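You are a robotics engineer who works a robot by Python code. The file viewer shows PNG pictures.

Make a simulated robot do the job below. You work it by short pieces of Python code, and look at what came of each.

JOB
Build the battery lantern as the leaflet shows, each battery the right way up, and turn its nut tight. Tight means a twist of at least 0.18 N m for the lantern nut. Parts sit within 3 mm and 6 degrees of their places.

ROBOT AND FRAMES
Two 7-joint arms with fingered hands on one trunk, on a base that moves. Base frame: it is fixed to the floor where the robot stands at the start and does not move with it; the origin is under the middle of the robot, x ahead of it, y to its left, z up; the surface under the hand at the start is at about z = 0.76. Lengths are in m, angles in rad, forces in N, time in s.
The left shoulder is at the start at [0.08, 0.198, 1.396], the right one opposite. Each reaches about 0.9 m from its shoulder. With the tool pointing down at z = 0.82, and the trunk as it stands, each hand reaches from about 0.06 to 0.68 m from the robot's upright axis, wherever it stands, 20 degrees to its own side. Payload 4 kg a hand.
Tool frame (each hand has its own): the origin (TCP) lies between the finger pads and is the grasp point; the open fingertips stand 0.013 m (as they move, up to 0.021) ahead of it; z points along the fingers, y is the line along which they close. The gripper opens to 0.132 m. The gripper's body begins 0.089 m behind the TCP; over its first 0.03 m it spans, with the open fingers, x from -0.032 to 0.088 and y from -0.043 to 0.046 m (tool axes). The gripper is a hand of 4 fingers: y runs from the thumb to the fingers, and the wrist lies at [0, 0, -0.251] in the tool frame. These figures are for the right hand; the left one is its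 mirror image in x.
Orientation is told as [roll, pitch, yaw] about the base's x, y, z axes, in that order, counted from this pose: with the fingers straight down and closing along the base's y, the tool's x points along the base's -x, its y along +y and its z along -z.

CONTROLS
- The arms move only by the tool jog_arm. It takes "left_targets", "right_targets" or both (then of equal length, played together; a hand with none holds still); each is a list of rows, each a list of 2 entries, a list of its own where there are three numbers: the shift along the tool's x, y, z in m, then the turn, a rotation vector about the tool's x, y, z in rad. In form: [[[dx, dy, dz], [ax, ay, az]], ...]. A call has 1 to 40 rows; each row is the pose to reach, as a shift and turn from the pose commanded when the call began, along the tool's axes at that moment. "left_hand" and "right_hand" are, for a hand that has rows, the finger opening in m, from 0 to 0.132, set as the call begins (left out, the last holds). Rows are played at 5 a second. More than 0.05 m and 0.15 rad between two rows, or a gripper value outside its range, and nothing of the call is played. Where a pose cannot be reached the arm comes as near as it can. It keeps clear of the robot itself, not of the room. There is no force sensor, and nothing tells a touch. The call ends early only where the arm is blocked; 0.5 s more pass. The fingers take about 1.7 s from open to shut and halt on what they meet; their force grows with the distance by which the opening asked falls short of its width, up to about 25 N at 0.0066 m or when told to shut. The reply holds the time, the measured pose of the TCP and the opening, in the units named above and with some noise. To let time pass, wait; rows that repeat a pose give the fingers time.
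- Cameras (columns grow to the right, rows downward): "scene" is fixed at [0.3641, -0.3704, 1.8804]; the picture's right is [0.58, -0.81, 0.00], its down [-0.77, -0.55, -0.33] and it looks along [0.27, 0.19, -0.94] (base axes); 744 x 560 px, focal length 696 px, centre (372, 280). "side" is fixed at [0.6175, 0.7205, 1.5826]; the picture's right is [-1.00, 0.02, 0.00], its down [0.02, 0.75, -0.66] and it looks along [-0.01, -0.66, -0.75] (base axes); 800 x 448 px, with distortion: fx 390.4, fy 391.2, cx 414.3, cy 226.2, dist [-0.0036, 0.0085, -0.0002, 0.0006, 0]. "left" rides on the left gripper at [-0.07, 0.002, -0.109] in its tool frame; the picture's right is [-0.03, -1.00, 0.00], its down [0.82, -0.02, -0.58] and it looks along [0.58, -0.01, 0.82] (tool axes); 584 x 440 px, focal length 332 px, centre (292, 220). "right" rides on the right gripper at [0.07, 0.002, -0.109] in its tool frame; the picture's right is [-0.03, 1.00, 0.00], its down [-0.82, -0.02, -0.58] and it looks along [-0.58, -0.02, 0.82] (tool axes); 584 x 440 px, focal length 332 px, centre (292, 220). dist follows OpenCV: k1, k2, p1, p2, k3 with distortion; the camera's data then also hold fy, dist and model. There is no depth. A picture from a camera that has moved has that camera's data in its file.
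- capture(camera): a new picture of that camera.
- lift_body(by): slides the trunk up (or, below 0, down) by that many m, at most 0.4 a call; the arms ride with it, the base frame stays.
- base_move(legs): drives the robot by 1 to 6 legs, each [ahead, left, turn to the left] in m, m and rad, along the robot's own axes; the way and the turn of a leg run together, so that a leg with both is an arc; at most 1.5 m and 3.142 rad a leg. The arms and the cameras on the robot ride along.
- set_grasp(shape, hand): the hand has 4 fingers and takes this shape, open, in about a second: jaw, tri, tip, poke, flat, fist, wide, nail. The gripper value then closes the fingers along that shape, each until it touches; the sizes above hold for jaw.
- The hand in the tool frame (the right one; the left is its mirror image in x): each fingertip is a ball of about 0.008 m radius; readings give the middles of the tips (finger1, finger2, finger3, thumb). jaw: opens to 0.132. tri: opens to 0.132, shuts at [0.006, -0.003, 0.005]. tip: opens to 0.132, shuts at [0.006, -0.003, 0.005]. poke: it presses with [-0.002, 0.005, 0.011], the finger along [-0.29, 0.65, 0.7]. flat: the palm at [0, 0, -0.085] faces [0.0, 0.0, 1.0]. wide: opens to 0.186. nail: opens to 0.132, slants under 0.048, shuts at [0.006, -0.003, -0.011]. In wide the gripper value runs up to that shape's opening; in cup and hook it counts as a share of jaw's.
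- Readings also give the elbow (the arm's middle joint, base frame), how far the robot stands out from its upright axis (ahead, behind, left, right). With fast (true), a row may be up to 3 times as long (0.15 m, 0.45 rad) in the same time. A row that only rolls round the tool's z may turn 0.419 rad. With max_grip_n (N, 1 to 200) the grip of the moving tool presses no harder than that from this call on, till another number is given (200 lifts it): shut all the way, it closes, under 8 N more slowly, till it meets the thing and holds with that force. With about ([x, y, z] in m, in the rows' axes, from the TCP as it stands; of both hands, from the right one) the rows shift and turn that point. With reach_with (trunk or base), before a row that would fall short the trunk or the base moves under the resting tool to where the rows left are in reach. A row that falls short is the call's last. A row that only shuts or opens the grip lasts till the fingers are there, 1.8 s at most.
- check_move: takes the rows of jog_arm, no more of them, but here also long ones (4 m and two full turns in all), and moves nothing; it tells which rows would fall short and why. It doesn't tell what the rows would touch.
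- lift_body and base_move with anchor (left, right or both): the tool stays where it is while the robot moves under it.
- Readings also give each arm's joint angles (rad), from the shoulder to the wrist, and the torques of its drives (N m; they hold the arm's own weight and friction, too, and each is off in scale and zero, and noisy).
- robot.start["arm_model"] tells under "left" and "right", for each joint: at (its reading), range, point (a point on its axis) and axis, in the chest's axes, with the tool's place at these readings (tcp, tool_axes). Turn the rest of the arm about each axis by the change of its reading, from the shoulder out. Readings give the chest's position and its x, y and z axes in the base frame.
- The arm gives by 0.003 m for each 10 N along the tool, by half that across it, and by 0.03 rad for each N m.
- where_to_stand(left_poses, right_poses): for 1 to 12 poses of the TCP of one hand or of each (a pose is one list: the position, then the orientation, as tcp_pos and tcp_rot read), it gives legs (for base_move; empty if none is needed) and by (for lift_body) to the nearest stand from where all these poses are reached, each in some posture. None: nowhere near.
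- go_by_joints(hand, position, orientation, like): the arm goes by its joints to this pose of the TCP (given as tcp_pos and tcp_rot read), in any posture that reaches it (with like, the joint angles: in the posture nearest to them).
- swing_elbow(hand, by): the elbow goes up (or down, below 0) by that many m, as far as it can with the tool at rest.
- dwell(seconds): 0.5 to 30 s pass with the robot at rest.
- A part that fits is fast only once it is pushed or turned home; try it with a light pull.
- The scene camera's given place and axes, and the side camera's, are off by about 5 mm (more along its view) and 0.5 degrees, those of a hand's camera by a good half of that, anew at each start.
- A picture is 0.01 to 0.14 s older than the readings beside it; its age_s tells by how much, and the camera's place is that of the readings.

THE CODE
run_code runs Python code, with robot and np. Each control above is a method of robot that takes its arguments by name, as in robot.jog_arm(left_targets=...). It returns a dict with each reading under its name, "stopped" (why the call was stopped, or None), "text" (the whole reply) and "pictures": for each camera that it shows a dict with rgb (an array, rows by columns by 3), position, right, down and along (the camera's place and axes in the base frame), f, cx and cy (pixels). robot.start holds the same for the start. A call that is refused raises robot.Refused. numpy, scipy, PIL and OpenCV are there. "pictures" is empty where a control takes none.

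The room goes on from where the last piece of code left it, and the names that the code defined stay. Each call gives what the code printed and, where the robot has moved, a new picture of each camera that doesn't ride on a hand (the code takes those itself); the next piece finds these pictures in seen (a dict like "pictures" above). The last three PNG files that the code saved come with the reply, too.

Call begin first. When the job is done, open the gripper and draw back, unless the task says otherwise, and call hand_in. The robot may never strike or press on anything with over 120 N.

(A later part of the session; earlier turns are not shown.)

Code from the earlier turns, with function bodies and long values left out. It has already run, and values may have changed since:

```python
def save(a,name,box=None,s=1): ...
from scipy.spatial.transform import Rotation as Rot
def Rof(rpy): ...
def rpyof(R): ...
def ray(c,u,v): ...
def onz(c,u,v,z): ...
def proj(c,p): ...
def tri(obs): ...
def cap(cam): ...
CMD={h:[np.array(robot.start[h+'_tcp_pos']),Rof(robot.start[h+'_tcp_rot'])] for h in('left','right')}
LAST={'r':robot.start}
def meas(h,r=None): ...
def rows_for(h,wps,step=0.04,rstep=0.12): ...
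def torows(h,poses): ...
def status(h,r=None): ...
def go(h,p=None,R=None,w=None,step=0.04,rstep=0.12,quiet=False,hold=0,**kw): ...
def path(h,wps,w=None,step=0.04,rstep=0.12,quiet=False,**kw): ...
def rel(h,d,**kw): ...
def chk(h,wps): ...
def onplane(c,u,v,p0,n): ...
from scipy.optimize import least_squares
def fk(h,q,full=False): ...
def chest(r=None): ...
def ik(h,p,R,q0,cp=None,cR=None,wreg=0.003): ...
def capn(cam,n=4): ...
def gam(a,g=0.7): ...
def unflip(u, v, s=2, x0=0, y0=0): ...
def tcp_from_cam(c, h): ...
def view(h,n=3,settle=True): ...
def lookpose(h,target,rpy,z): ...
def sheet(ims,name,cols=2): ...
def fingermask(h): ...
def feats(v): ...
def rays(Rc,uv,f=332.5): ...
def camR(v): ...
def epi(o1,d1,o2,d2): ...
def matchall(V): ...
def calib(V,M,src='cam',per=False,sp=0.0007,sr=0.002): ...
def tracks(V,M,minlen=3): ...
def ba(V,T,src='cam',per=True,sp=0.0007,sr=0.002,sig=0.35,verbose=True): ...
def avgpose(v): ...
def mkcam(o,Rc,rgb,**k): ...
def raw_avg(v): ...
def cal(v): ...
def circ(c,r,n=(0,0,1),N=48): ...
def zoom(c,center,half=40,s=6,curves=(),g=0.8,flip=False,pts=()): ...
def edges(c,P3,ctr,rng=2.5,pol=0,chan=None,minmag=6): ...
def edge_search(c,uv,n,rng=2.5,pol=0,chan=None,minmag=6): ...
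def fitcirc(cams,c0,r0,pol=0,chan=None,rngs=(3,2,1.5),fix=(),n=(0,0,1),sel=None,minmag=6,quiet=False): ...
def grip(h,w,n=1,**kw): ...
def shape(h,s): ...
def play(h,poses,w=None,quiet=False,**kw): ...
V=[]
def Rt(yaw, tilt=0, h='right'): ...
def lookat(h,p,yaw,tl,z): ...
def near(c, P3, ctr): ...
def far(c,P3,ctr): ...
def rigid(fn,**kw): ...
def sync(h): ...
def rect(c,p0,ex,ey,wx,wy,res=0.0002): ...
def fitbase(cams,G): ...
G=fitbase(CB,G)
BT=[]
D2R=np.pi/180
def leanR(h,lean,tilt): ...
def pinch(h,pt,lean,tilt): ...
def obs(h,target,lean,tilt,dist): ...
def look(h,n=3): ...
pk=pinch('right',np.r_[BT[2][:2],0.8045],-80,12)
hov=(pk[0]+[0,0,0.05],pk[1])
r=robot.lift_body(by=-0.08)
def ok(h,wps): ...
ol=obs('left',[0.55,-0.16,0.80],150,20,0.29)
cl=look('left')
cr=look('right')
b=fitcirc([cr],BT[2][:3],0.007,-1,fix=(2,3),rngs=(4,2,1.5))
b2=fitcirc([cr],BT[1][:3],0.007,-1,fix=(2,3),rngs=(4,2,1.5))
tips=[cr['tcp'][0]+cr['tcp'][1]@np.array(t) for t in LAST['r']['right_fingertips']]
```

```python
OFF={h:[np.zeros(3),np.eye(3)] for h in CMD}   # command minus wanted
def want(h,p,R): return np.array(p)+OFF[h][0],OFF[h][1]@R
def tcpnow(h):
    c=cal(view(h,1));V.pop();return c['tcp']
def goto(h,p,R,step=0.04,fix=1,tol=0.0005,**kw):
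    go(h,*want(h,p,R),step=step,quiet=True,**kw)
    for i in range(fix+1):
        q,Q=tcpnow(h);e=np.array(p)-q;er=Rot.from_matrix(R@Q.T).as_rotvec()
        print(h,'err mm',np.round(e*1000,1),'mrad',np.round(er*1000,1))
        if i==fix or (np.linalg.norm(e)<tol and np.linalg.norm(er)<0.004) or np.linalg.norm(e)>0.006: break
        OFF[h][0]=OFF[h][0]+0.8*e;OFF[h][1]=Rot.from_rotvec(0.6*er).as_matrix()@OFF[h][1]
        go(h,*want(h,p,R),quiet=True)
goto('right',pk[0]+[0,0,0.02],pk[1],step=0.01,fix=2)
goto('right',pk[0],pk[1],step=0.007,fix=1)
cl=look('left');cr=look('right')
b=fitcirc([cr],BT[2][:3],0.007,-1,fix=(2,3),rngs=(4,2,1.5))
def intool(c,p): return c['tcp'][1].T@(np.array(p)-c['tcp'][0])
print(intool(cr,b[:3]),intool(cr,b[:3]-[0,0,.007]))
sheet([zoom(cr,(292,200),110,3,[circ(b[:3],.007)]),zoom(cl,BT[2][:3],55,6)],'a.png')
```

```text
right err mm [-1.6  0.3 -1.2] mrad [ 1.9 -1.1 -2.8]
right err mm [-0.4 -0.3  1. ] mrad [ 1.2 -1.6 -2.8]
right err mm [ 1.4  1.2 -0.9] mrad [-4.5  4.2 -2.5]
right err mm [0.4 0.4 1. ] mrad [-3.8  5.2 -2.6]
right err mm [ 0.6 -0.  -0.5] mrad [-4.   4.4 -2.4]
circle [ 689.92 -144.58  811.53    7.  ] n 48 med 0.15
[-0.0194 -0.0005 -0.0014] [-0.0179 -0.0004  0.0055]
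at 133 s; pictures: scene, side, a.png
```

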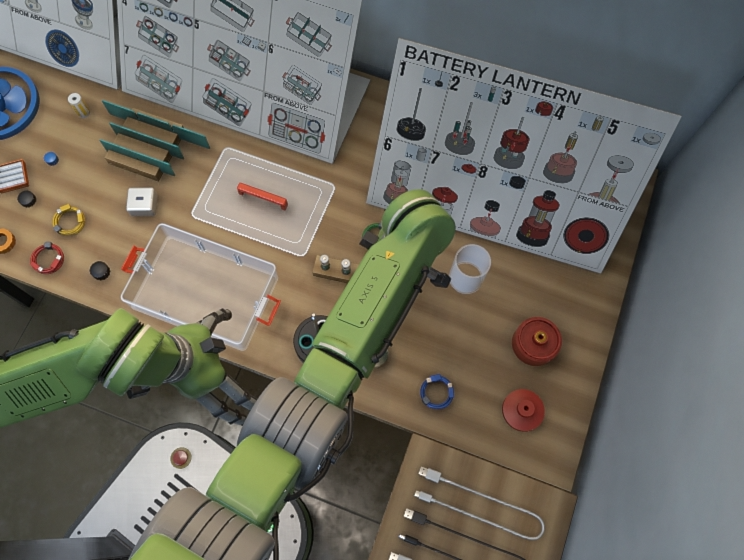

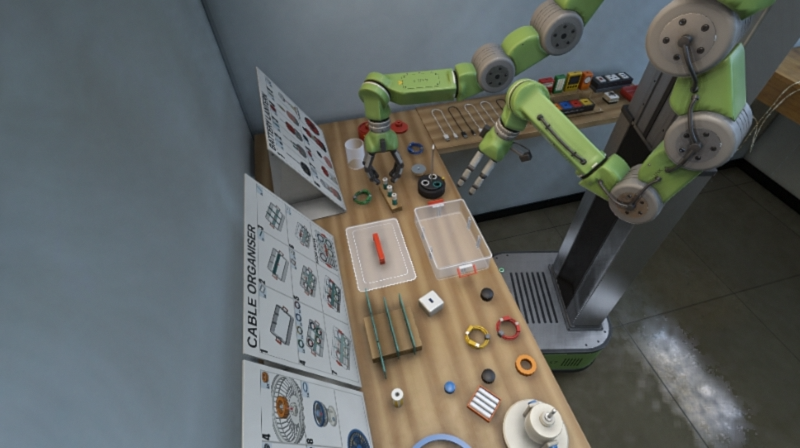

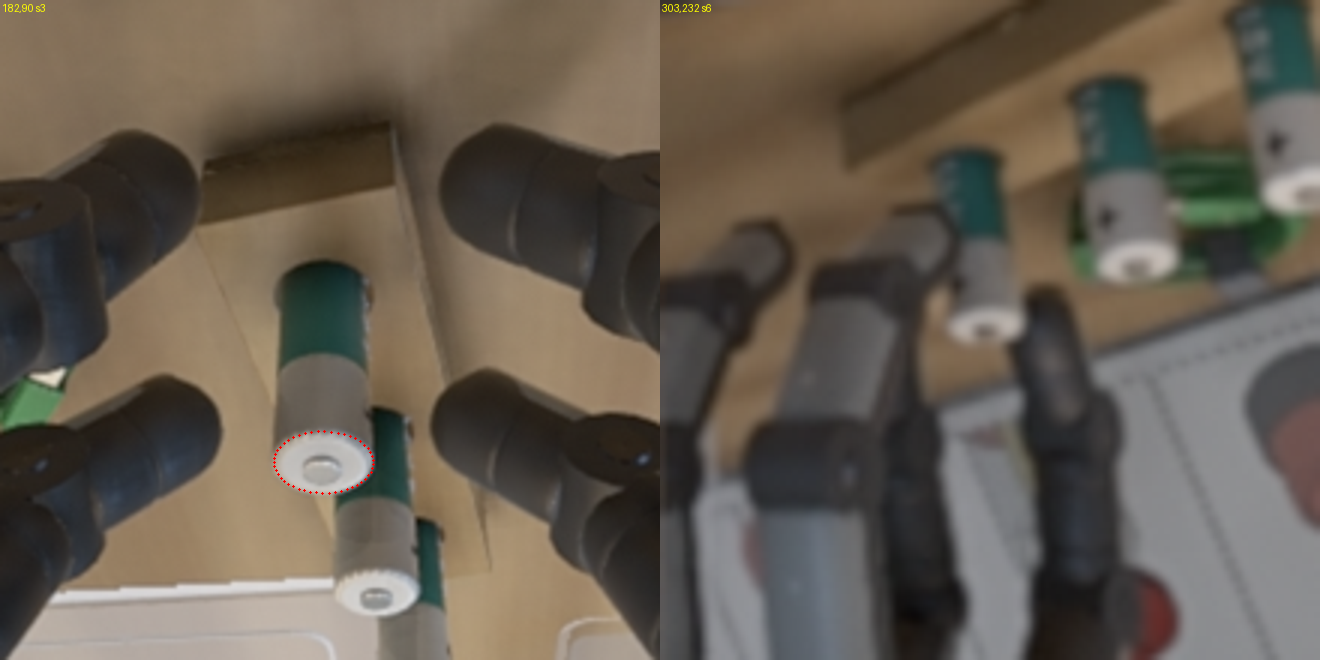

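```python
grip('right',0.018,2,max_grip_n=15)
grip('right',0.009,3)
cl=look('left');cr=look('right')
print(LAST['r']['right_fingertips'],LAST['r']['right_width'])
b=fitcirc([cr],BT[2][:3],0.007,-1,fix=(2,3),rngs=(4,2,1.5));print(intool(cr,b[:3]))
cr0=cr
sheet([zoom(cr,(292,200),110,3,[circ(b[:3],.007)]),zoom(cl,BT[2][:3],55,6)],'a.png')
```

```text
right w 0.0179 [[0.0179, 0.0167, 0.0041], [-0.0175, 0.0174, 0.0049], [-0.0179, -0.0162, 0.0047], [0.0179, -0.0165, 0.0055]]
right w 0.0084 [[0.0186, 0.0116, 0.0053], [-0.0181, 0.0138, 0.006], [-0.0179, -0.0141, 0.0061], [0.0179, -0.0119, 0.005]]
[[0.0186, 0.0116, 0.0053], [-0.0181, 0.0138, 0.006], [-0.0179, -0.0141, 0.0061], [0.0179, -0.0119, 0.005]] 0.0082
circle [ 689.4  -144.47  811.53    7.  ] n 48 med 0.22
[-0.0196 -0.     -0.0013]
at 137 s; pictures: scene, side, a.png
```

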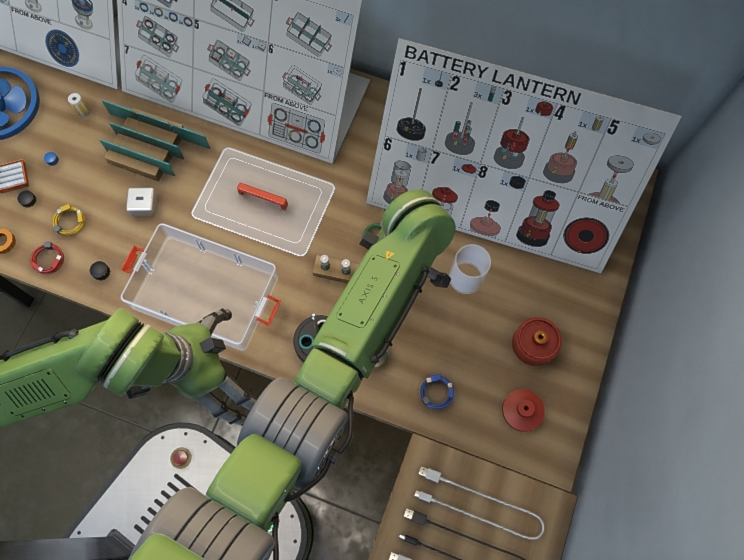

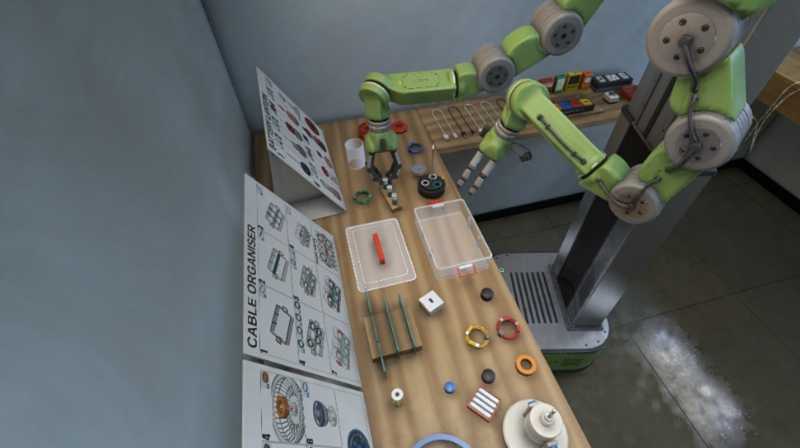

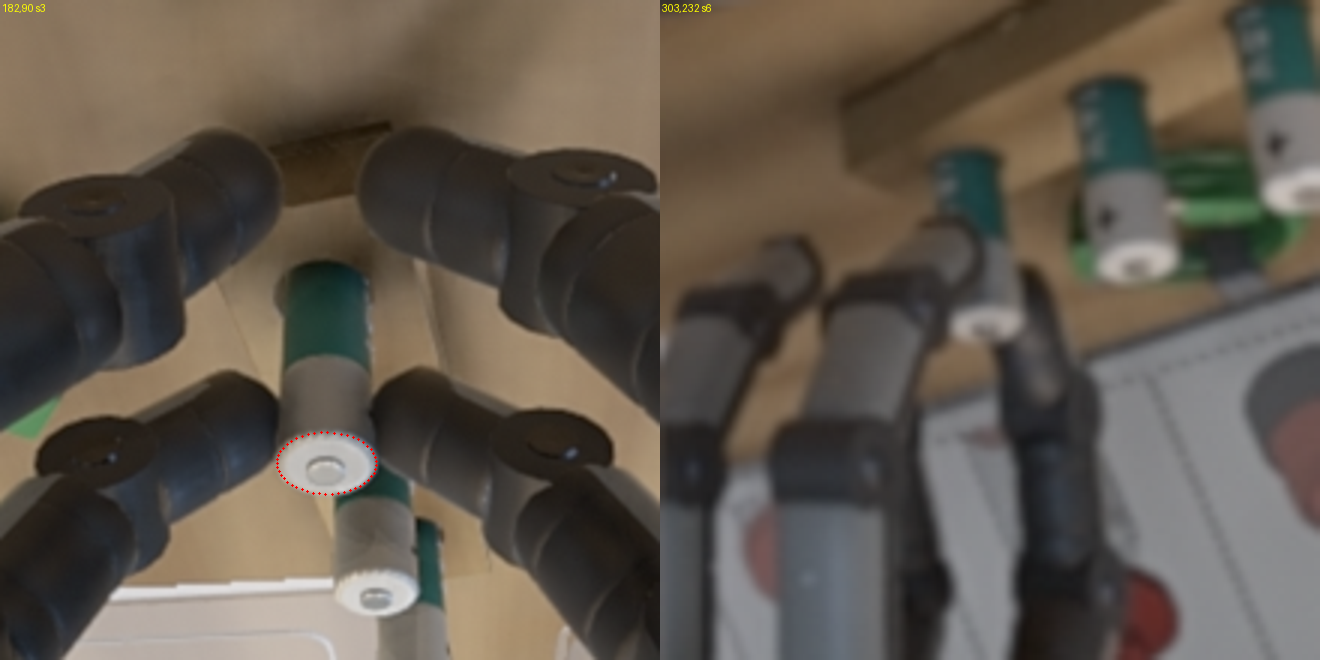

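```python
rel('right',[0,0,0.024],step=0.004);rel('right',[0,0,0.036],step=0.012)
cl=look('left');cr=look('right')
def inbase(c,p): return c['tcp'][0]+c['tcp'][1]@np.array(p)
topT=intool(cr0,b[:3]);dT=cr0['tcp'][1].T@np.array([0,0,-1.])
top=inbase(cr,topT);d=cr['tcp'][1]@dT
cv=[circ(top,.007,d),circ(top+d*0.0495,.007,d)]
sheet([zoom(cr,(292,200),110,3,cv),zoom(cl,top+d*0.025,55,6,cv)],'a.png')
```

```text
right t 138.5 pos [ 0.6924 -0.1624  0.8305] rot [ 0.003 -0.208  1.747] w 0.0086 err mm [0.4 0.3 0.2] rerr [-0.001  0.001  0.007] stop None
right t 139.5 pos [ 0.693  -0.1619  0.8653] rot [ 0.001 -0.207  1.745] w 0.0085 err mm [ 1.   0.8 -1. ] rerr [-0.002 -0.001  0.005] stop None
at 140 s; pictures: scene, side, a.png
```

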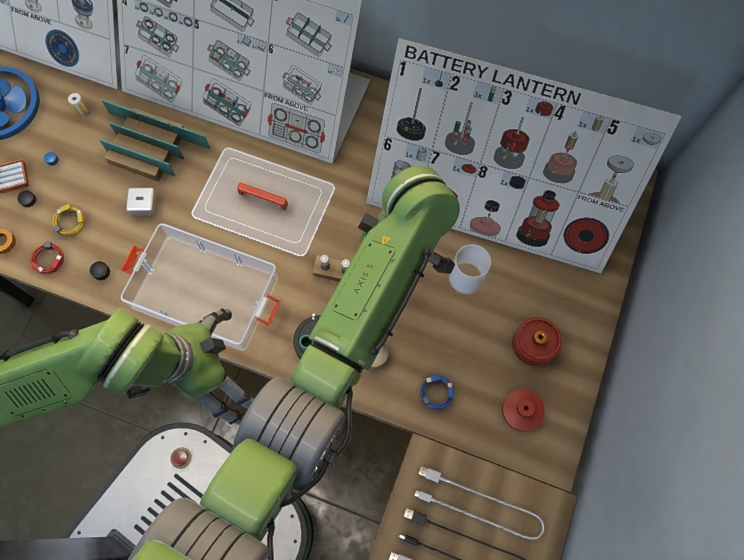

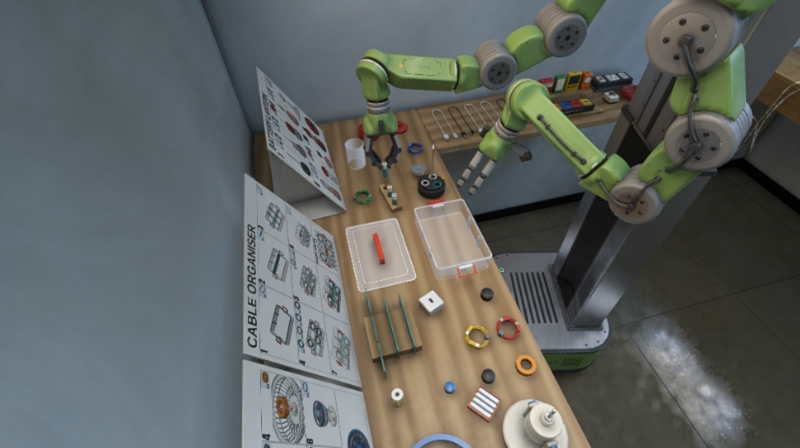

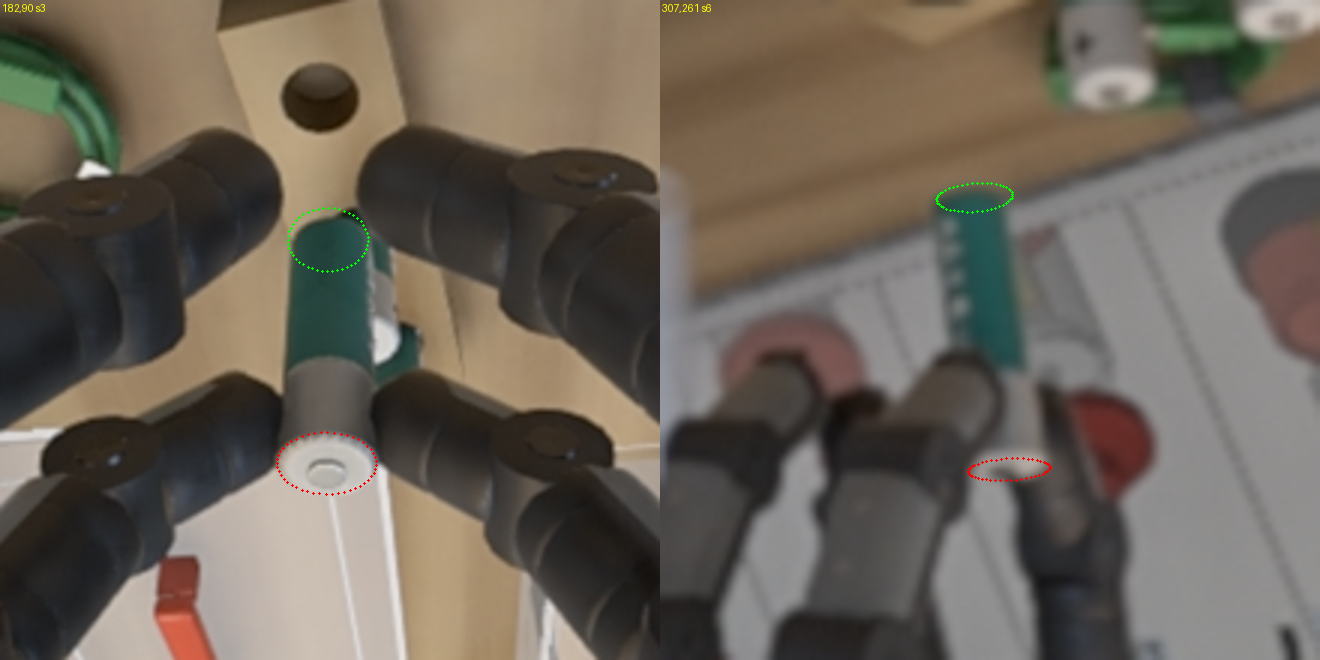

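```python
LB=0.048
def place(h,ptT,pt,R): return np.array(pt,float)-R@ptT,R
botT=topT+dT*LB
RA=leanR('right',-101,12);hA=G['A']
out=np.array([np.cos(-101*D2R),np.sin(-101*D2R),0])
ws=[place('right',botT,[0.62,-0.23,0.825],RA),place('right',botT,hA+out*0.05+[0,0,0.028],RA)]
print(ok('right',ws+[place('right',botT,hA+[0,0,0.01],RA)]))
path('right',[want('right',*w) for w in ws],step=0.025)
go('right',*want('right',*place('right',botT,hA+[0,0,0.02],RA)),step=0.012)
goto('right',*place('right',botT,hA+[0,0,0.006],RA),step=0.007,fix=1)
cl=look('left');cr=look('right')
top=inbase(cr,topT);d=cr['tcp'][1]@dT
cv=[circ(top,.007,d),circ(top+d*LB,.007,d)]+[circ(G[k],0.0082) for k in 'ABT']
sheet([zoom(cr,(292,190),82.5,4,cv),zoom(cl,top+d*0.035,55,6,cv)],'a.png')
```

```text
True
right t 142.9 pos [ 0.5349 -0.2392  0.8693] rot [-0.005 -0.209  1.379] w 0.0089 err mm [ 1.1 -2.1  0.8] rerr [-0.001 -0.006  0.004] stop None
right t 144.4 pos [ 0.5433 -0.1877  0.8617] rot [-0.003 -0.207  1.379] w 0.0086 err mm [-0.   0.3  1.2] rerr [-0.002 -0.004  0.005] stop None
right err mm [ 0.9 -0.1 -0.4] mrad [1.5 1.6 0.4]
right err mm [-0.6  0.5  0.2] mrad [2.5 1.6 0.1]
at 148 s; pictures: scene, side, a.png
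```

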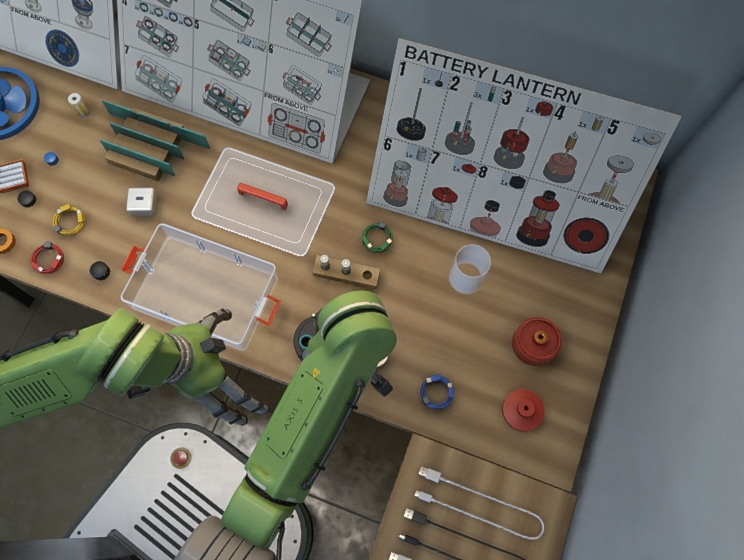

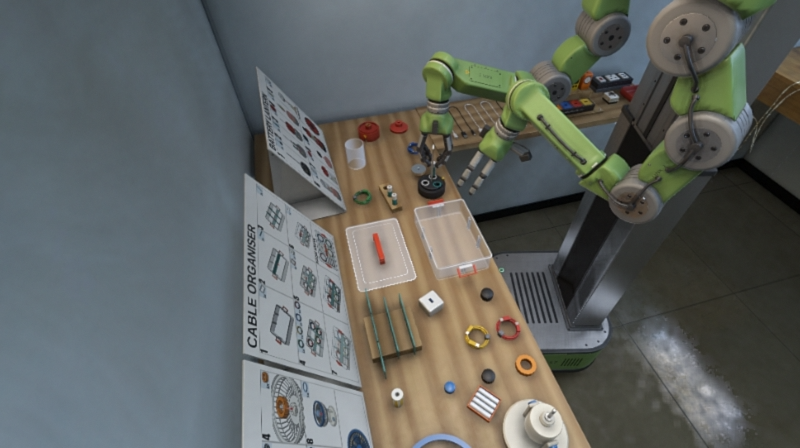

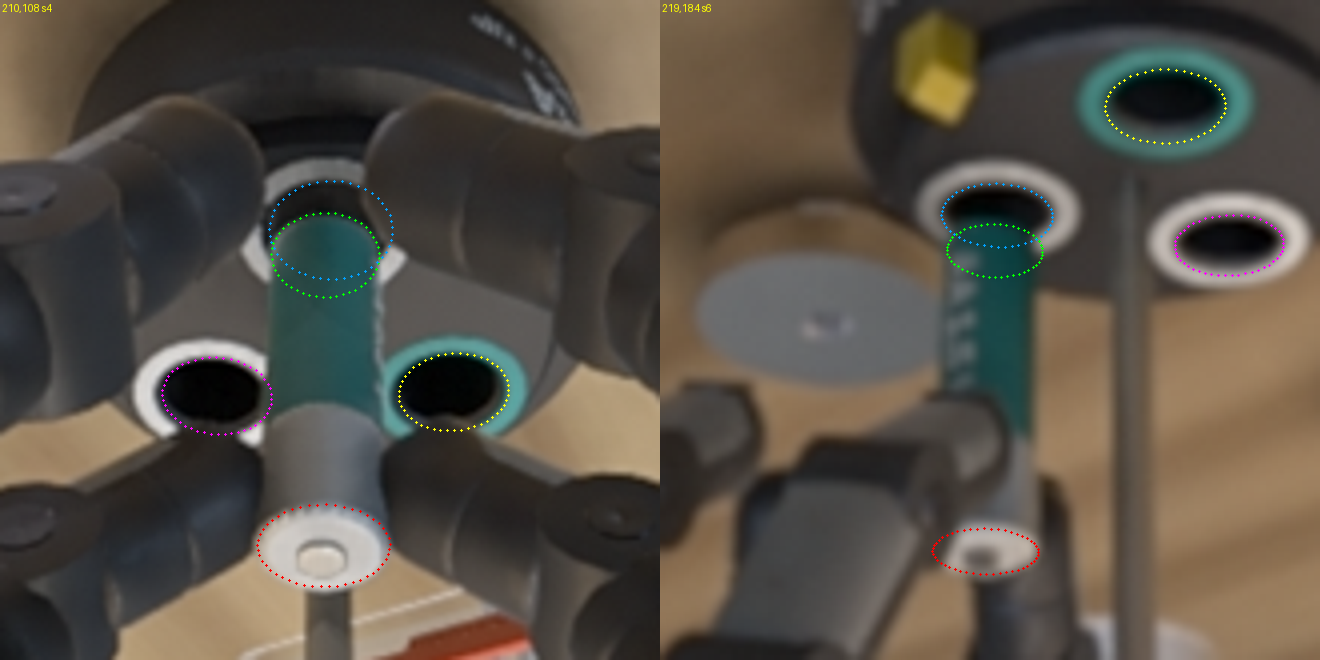

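```python
def shifted(c,d):
    e=dict(c);e['position']=c['position']+d;return e
def localize(c,circles,rngs=(3,2,1.2),prior=0.0012,quiet=False):
    # circles: (centre,r,pol,chan,sel); finds the shift of the camera that fits them
    dl=np.zeros(3)
    for rng in rngs:
        E=[]
        for ce,r,pol,ch,sel in circles:
            P3=circ(ce,r);e,n,k=edges(shifted(c,dl),P3,ce,rng,pol,ch,10)
            if sel is not None:k&=sel(c,P3,np.array(ce))
            E.append((P3,e,n,k))
        def f(y):
            s=shifted(c,y);return np.r_[np.concatenate([((proj(s,P3)-e)*n).sum(1)[k] for P3,e,n,k in E]),y/prior*0.5]
        s=least_squares(f,dl,loss='cauchy',f_scale=0.4,x_scale=1e-3);dl=s.x
    if not quiet: print('loc',c.get('h'),np.round(dl*1000,2),'n',len(s.fun),'med',round(float(np.median(abs(s.fun))),2))
    e=shifted(c,dl)
    if 'tcp' in c: e['tcp']=(c['tcp'][0]+dl,c['tcp'][1])
    return e
def rings(G,names='ABT'):
    o=[]
    for k in names:
        ch=(0,1,0) if k=='T' else None
        o+=[(G[k],0.0082,1,ch,None),(G[k],0.0118,-1,ch,None)]
    return o
def sil(c,p,d,r,ss):
    out=[];nn=[]
    for sg in(1,-1):
        q=p+np.outer(ss,d);v=c['position']-p;v=v-d*(v@d);L=np.linalg.norm(v);v/=L;t=np.cross(d,v)
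        a=r/L;o=r*(a*v+sg*np.sqrt(1-a*a)*t);out.append(q+o)
    return out
def fitcyl(cams,p,d,r,sr,ends=(),rngs=(3,2,1.2),sp=0.003,sd=0.05,quiet=False,N=20,minmag=5):
    # sr: per camera range along the axis; ends: (cam index,s,radius,'near'/'all',pol)
    p=np.array(p,float);d=np.array(d,float);a=np.cross(d,[0.3,0.9,0.1]);a/=np.linalg.norm(a);b=np.cross(d,a);x=np.zeros(5)
    def pd(x):
        e=d+x[3]*a+x[4]*b;return p+x[:3],e/np.linalg.norm(e)
    def model(x):
        q,e=pd(x);o=[]
        for c,s in zip(cams,sr):
            if s is not None: o+=[(c,P3) for P3 in sil(c,q,e,r,np.linspace(*s,N))]
        for k,s,rr,mode,pol in ends:
            t=np.arange(32)*2*np.pi/32;aa=a-e*(a@e);bb=np.cross(e,aa)
            o.append((cams[k],q+s*e+rr*(np.outer(np.cos(t),aa)+np.outer(np.sin(t),bb))))
        return o
    for rng in rngs:
        E=[];m=model(x);ns=len(m)-len(ends);q,e=pd(x)
        for i,(c,P3) in enumerate(m):
            if i<ns:
                uv=proj(c,P3);t=uv[-1]-uv[0];n=np.tile(np.array([t[1],-t[0]])/np.linalg.norm(t),(len(uv),1));E.append(edge_search(c,uv,n,rng,0,None,minmag))
            else:
                k,s,rr,mode,pol=ends[i-ns];ee,n,kk=edges(c,P3,q+s*e,rng,pol,None,minmag)
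                v=c['position']-q;v-=e*(v@e);v/=np.linalg.norm(v);cs=(P3-q-s*e)@v/rr
                if mode=='near': kk&=cs>0.3
                if mode=='far': kk&=cs<-0.3
                E.append((ee,n,kk))
        def f(y): return np.r_[np.concatenate([((proj(c,P3)-e)*n).sum(1)[k] for (c,P3),(e,n,k) in zip(model(y),E)]),y[:3]/sp*0.4,y[3:]/sd*0.4]
        s=least_squares(f,x,loss='cauchy',f_scale=0.5,x_scale=[1e-3]*3+[.02]*2);x=s.x
    q,e=pd(x)
    if not quiet: print('cyl',np.round(q*1000,2),np.round(e,3),'n',len(s.fun),'med',round(float(np.median(abs(s.fun))),2))
    return q,e
def batt(cr,cl,top,d,smax=0.046,bottom=True):
    ends=[(0,0,0.007,'all',0)]+([(0,LB,0.007,'near',0)] if bottom else [])
    q,e=fitcyl([cr,cl],top,d,0.007,[(0.018,smax),(0.022,smax)],ends);return q,e
cr2=localize(cr,rings(G));cl2=localize(cl,rings(G))
q,e=batt(cr2,cl2,inbase(cr2,topT),d)
print('bottom-hole',(q+e*LB-hA)*1000,'top-hole',(q-hA)*1000)
def cylcv(c,q,e,r,L): return [circ(q,r,e),circ(q+e*L,r,e),np.vstack(sil(c,q,e,r,np.linspace(0,L,15)))]
sheet([zoom(c,q+e*0.035,hf,s,cylcv(c,q,e,.007,LB)+[circ(G[k],0.0082) for k in 'ABT']) for c,hf,s in((cr2,82.5,4),(cl2,55,6))],'a.png')
```

```text
loc right [-0.99  0.2  -0.08] n 170 med 0.36
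loc left [-0.41  0.17  0.91] n 267 med 0.18
cyl [ 548.19 -170.66  851.76] [-0.016 -0.002 -1.   ] n 114 med 0.22
bottom-hole [-0.559  -0.8673  6.511 ] top-hole [ 0.2272 -0.7687 54.5044]
at 148 s; pictures: a.png
```

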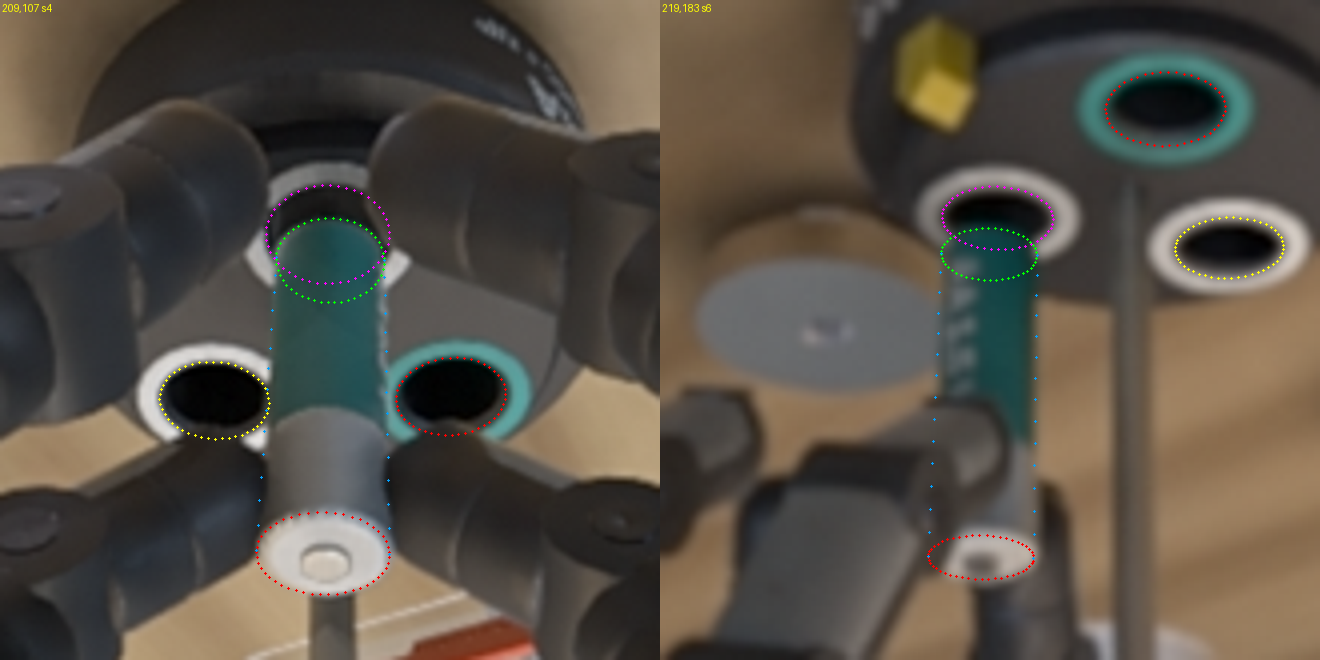

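```python
rel('right',[0.0004,0.00085,-0.003],step=0.003)
def mb(h,oh,topT,dT,hole,G,names='ABT',smax=0.046,bottom=True,show=True):
    a=look(h);b=look(oh);a=localize(a,rings(G,names));b=localize(b,rings(G,names))
    q,e=batt(a,b,inbase(a,topT),a['tcp'][1]@dT,smax,bottom)
    s=(hole[2]-q[2])/e[2]
    print('axis at mouth-hole',np.round((q+e*s-hole)*1000,2),'top-hole',np.round((q-hole)*1000,2),'top in tool',np.round(intool(a,q)*1000,1),'torq',LAST['r'][h+'_joint torques'])
    if show: sheet([zoom(c,q+e*0.03,hf,s,cylcv(c,q,e,.007,LB)+[circ(G[k],0.0082) for k in 'ABT']) for c,hf,s in((a,82.5,4),(b,55,6))],'a.png')
    return q,e,a,b
q,e,cr,cl=mb('right','left',topT,dT,hA,G)
```

```text
right t 148.5 pos [ 0.5445 -0.1881  0.8434] rot [-0.002 -0.209  1.379] w 0.0088 err mm [ 0.1 -0.9  0.2] rerr [-0.001 -0.004  0.004] stop None
loc right [-0.24 -0.06 -0.59] n 158 med 0.35
loc left [-0.36  0.1   0.83] n 266 med 0.17
cyl [ 547.99 -170.23  849.22] [-0.004  0.004 -1.   ] n 107 med 0.23
axis at mouth-hole [-0.2  -0.15  0.  ] top-hole [ 0.03 -0.34 51.96] top in tool [-19.   -0.2  -2.3] torq [1.56, 5.76, 8.33, 9.5, 0.19, 0.17, -0.05]
at 150 s; pictures: scene, side, a.png
```

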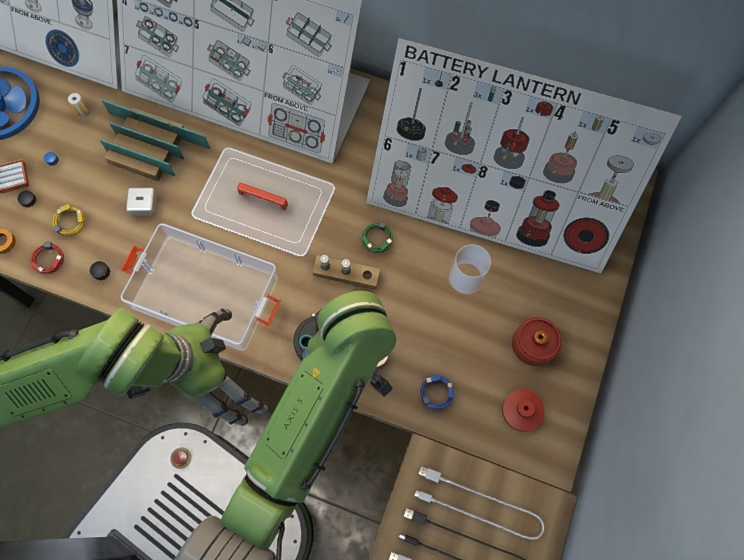

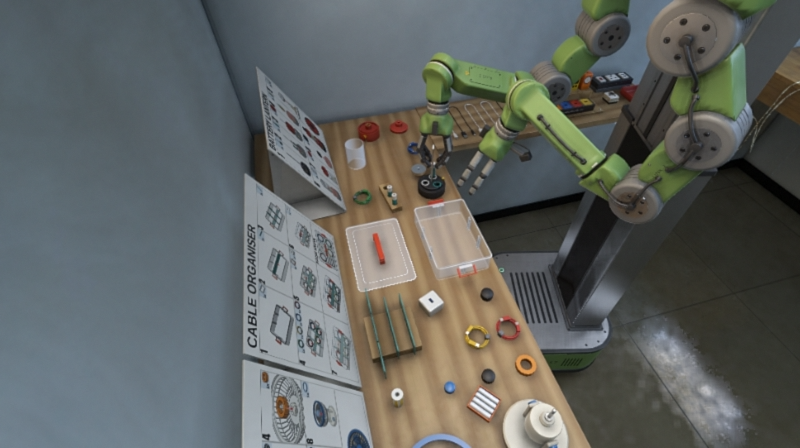

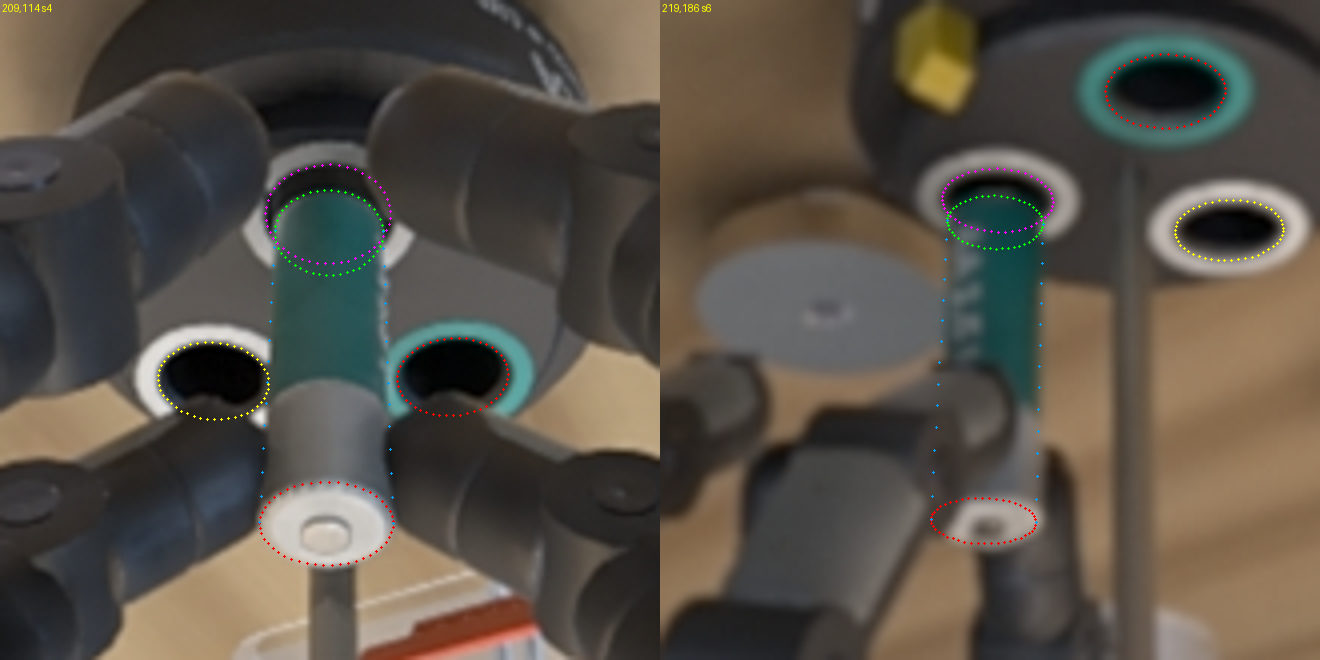

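```python
rel('right',[0.0001,0.0002,-0.010],step=0.002)
q,e,cr,cl=mb('right','left',topT,dT,hA,G,smax=0.038,bottom=False,show=False)
if abs(intool(cr,q)[2]-topT[2])<0.002:
    rel('right',[0,0,-0.016],step=0.002)
    q,e,cr,cl=mb('right','left',topT,dT,hA,G,smax=0.024,bottom=False)
```

```text
right t 151.1 pos [ 0.5457 -0.1879  0.8332] rot [-0.002 -0.209  1.379] w 0.0081 err mm [ 1.2 -0.9  0. ] rerr [-0.001 -0.004  0.004] stop None
loc right [-0.7  -2.12  0.64] n 123 med 0.3
loc left [-0.29  0.11  0.83] n 264 med 0.2
cyl [ 548.52 -170.06  838.71] [-0.01  -0.015 -1.   ] n 96 med 0.15
axis at mouth-hole [ 0.14 -0.79  0.  ] top-hole [ 0.56 -0.17 41.46] top in tool [-20.5  -0.5  -0.8] torq [1.38, 5.59, 8.28, 9.11, 0.25, 0.11, -0.03]
right t 154.2 pos [ 0.5454 -0.1874  0.8168] rot [-0.002 -0.209  1.379] w 0.0083 err mm [ 0.9 -0.4 -0.4] rerr [-0.001 -0.004  0.004] stop None
loc right [ 0.31 -0.11 -0.37] n 89 med 0.22
loc left [-0.58  0.19  1.04] n 249 med 0.18
cyl [ 548.83 -169.91  822.1 ] [-0.003  0.02  -1.   ] n 84 med 0.16
axis at mouth-hole [0.81 0.47 0.  ] top-hole [ 0.87 -0.02 24.85] top in tool [-19.1  -0.3  -2. ] torq [1.25, 5.62, 8.11, 9.84, 0.18, 0.07, -0.04]
at 155 s; pictures: scene, side, a.png
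```

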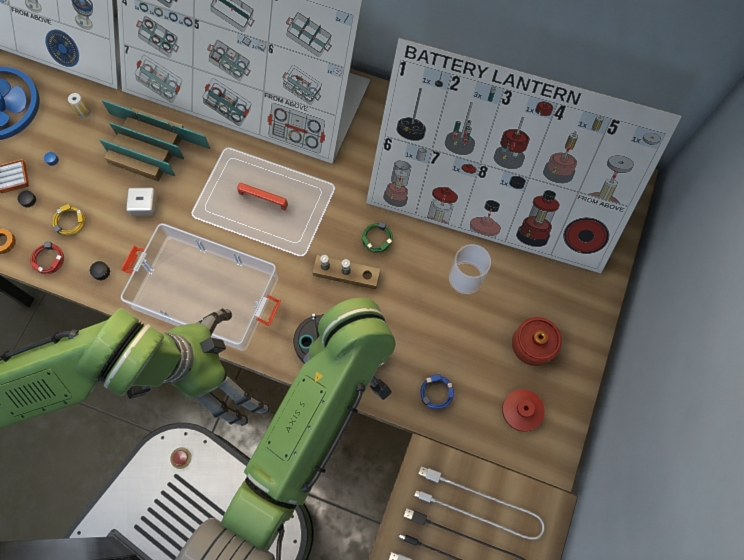

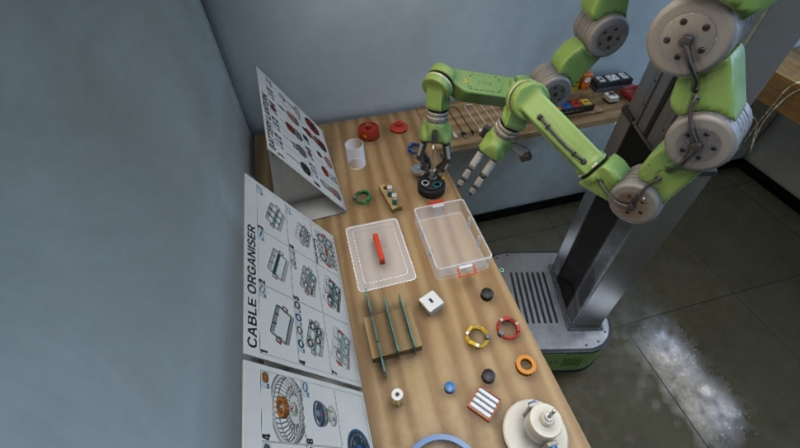

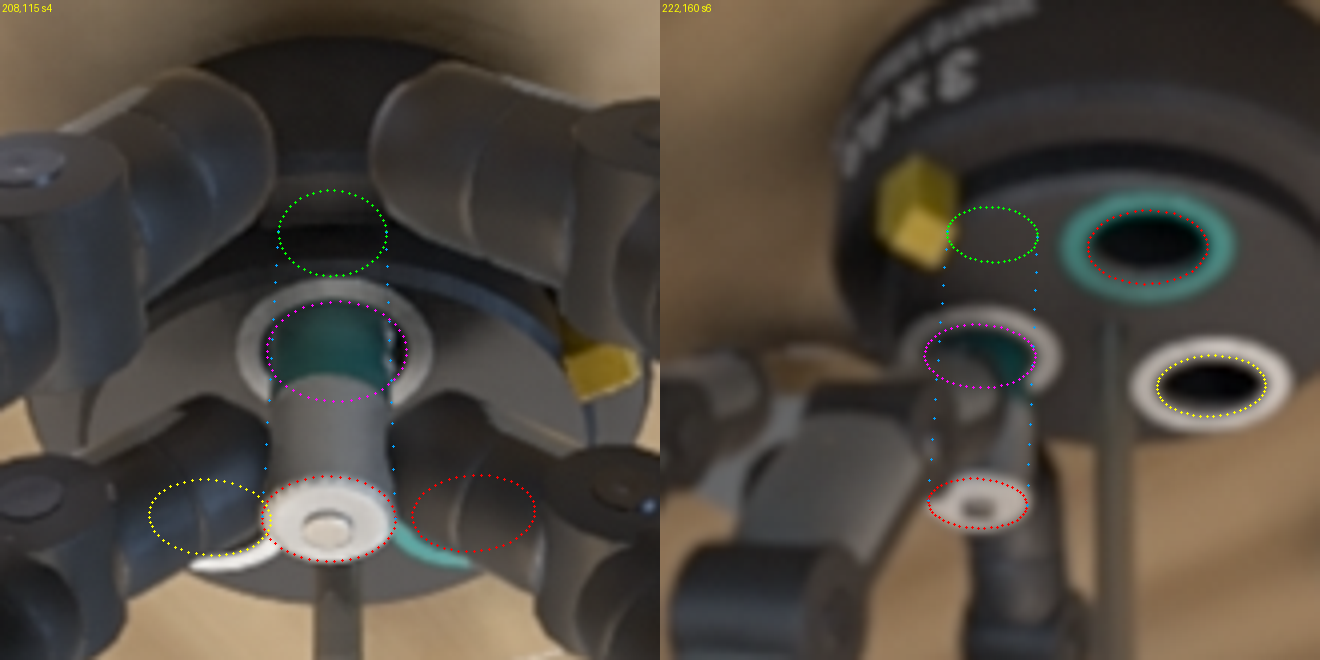

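```python
def topfit(c,q0,r=0.007):
    return fitcirc([c],q0,r,0,fix=(2,3),rngs=(3,2,1.2),quiet=True)
for i in range(3):
    rel('right',[-0.0006 if i==0 else 0,0,-0.002],step=0.001)
    q,e,cr,cl=mb('right','left',topT,dT,hA,G,smax=0.02,bottom=False)
    print(proj(cr,q))
```

```text
right t 156.0 pos [ 0.5444 -0.1879  0.8145] rot [-0.002 -0.209  1.379] w 0.0083 err mm [ 0.5 -0.9 -0.7] rerr [-0.001 -0.004  0.004] stop None
loc right [ 0.27 -0.6  -0.18] n 102 med 0.35
loc left [-0.66  0.19  1.11] n 247 med 0.19
cyl [ 548.35 -169.68  819.68] [ 0.017  0.019 -1.   ] n 70 med 0.19
axis at mouth-hole [0.77 0.63 0.  ] top-hole [ 0.39  0.21 22.42] top in tool [-19.7   0.   -1.6] torq [1.53, 5.46, 7.67, 9.41, 0.18, 0.06, -0.07]
[291.0636 245.4747]
right t 157.7 pos [ 0.5441 -0.1882  0.8125] rot [-0.002 -0.209  1.379] w 0.0086 err mm [ 0.2 -1.2 -0.7] rerr [-0.001 -0.004  0.004] stop None
loc right [ 0.57 -0.8  -0.08] n 100 med 0.3
loc left [-0.82  0.25  1.26] n 240 med 0.2
cyl [ 548.53 -168.42  817.58] [-0.059 -0.014 -0.998] n 73 med 0.23
axis at mouth-hole [-0.63  1.18  0.  ] top-hole [ 0.57  1.47 20.32] top in tool [-20.6  -0.3  -0.9] torq [1.58, 5.48, 7.57, 9.69, 0.22, 0.09, -0.11]
[290.3109 246.1564]
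right t 159.6 pos [ 0.5462 -0.1873  0.8106] rot [-0.002 -0.209  1.379] w 0.0089 err mm [ 2.3 -0.3 -0.6] rerr [-0.001 -0.004  0.004] stop None
loc right [ 0.06 -0.11 -0.39] n 105 med 0.32
loc left [-0.97  0.31  1.35] n 228 med 0.2
cyl [ 548.8  -168.78  816.54] [-0.046 -0.004 -0.999] n 72 med 0.1
axis at mouth-hole [-0.05  1.03  0.  ] top-hole [ 0.84  1.11 19.28] top in tool [-20.2  -0.4  -1.9] torq [1.93, 5.64, 7.92, 9.38, 0.21, 0.08, 0.0]
[290.0539 246.8983]
at 161 s; pictures: scene, side, a.png
```

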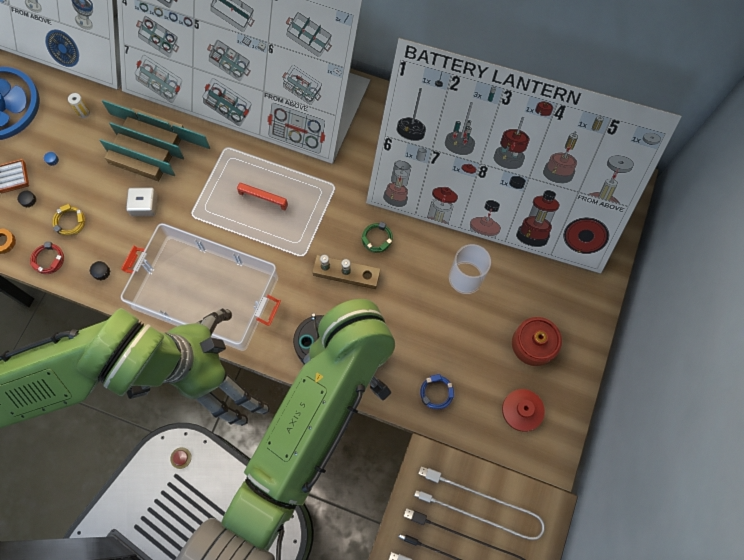

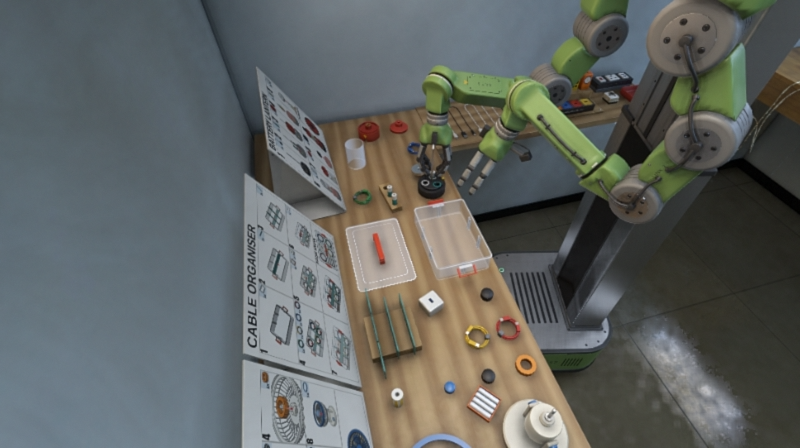

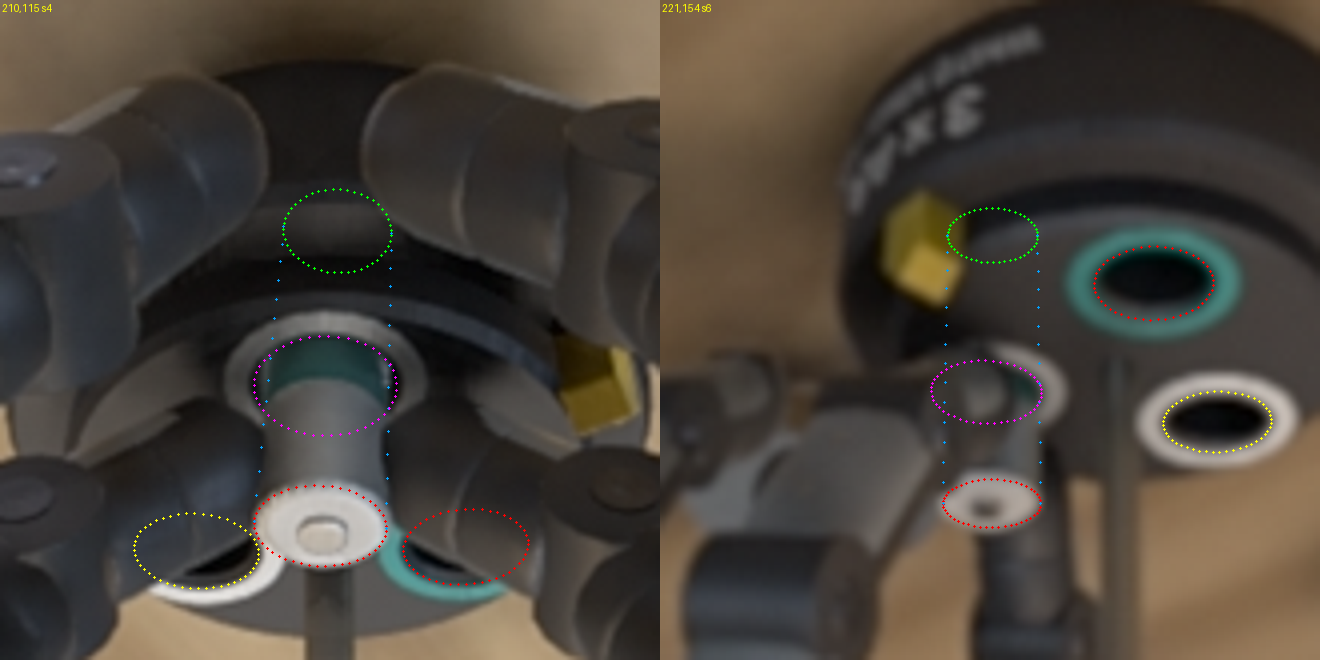

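```python
grip('right',0.022,3)
rel('right',[0,0,0.02],step=0.005)
rel('right',out*0.012+[0,0,0.02],step=0.012)
cr=localize(look('right'),rings(G,'BT'));cl=localize(look('left'),rings(G,'BT'))
tA=fitcirc([cr,cl],hA+[0,0,0.018],0.007,-1,fix=(3,),rngs=(4,2,1.2));print((tA[:3]-hA)*1000)
sheet([zoom(c,tA[:3],hf,s,[circ(tA[:3],.007)]+[circ(G[k],0.0082) for k in 'ABT']) for c,hf,s in((cr,82.5,4),(cl,55,6))],'a.png')
```

```text
right w 0.0219 [[0.0182, 0.0194, 0.0049], [-0.0178, 0.0183, 0.0051], [-0.0181, -0.0183, 0.005], [0.0183, -0.0186, 0.0045]]
right t 163.4 pos [ 0.5443 -0.1879  0.8309] rot [-0.002 -0.209  1.379] w 0.0219 err mm [ 0.4 -0.9 -0.3] rerr [-0.001 -0.004  0.004] stop None
right t 164.2 pos [ 0.5422 -0.1984  0.8513] rot [-0.004 -0.208  1.379] w 0.0219 err mm [0.6 0.4 0.1] rerr [-0.003 -0.006  0.004] stop None
loc right [-0.41 -0.95 -0.39] n 146 med 0.3
loc left [-0.25  0.1   0.79] n 193 med 0.19
circle [ 548.39 -169.33  815.46    7.  ] n 94 med 0.17
[ 0.428   0.5621 18.1999]
at 165 s; pictures: scene, side, a.png
```

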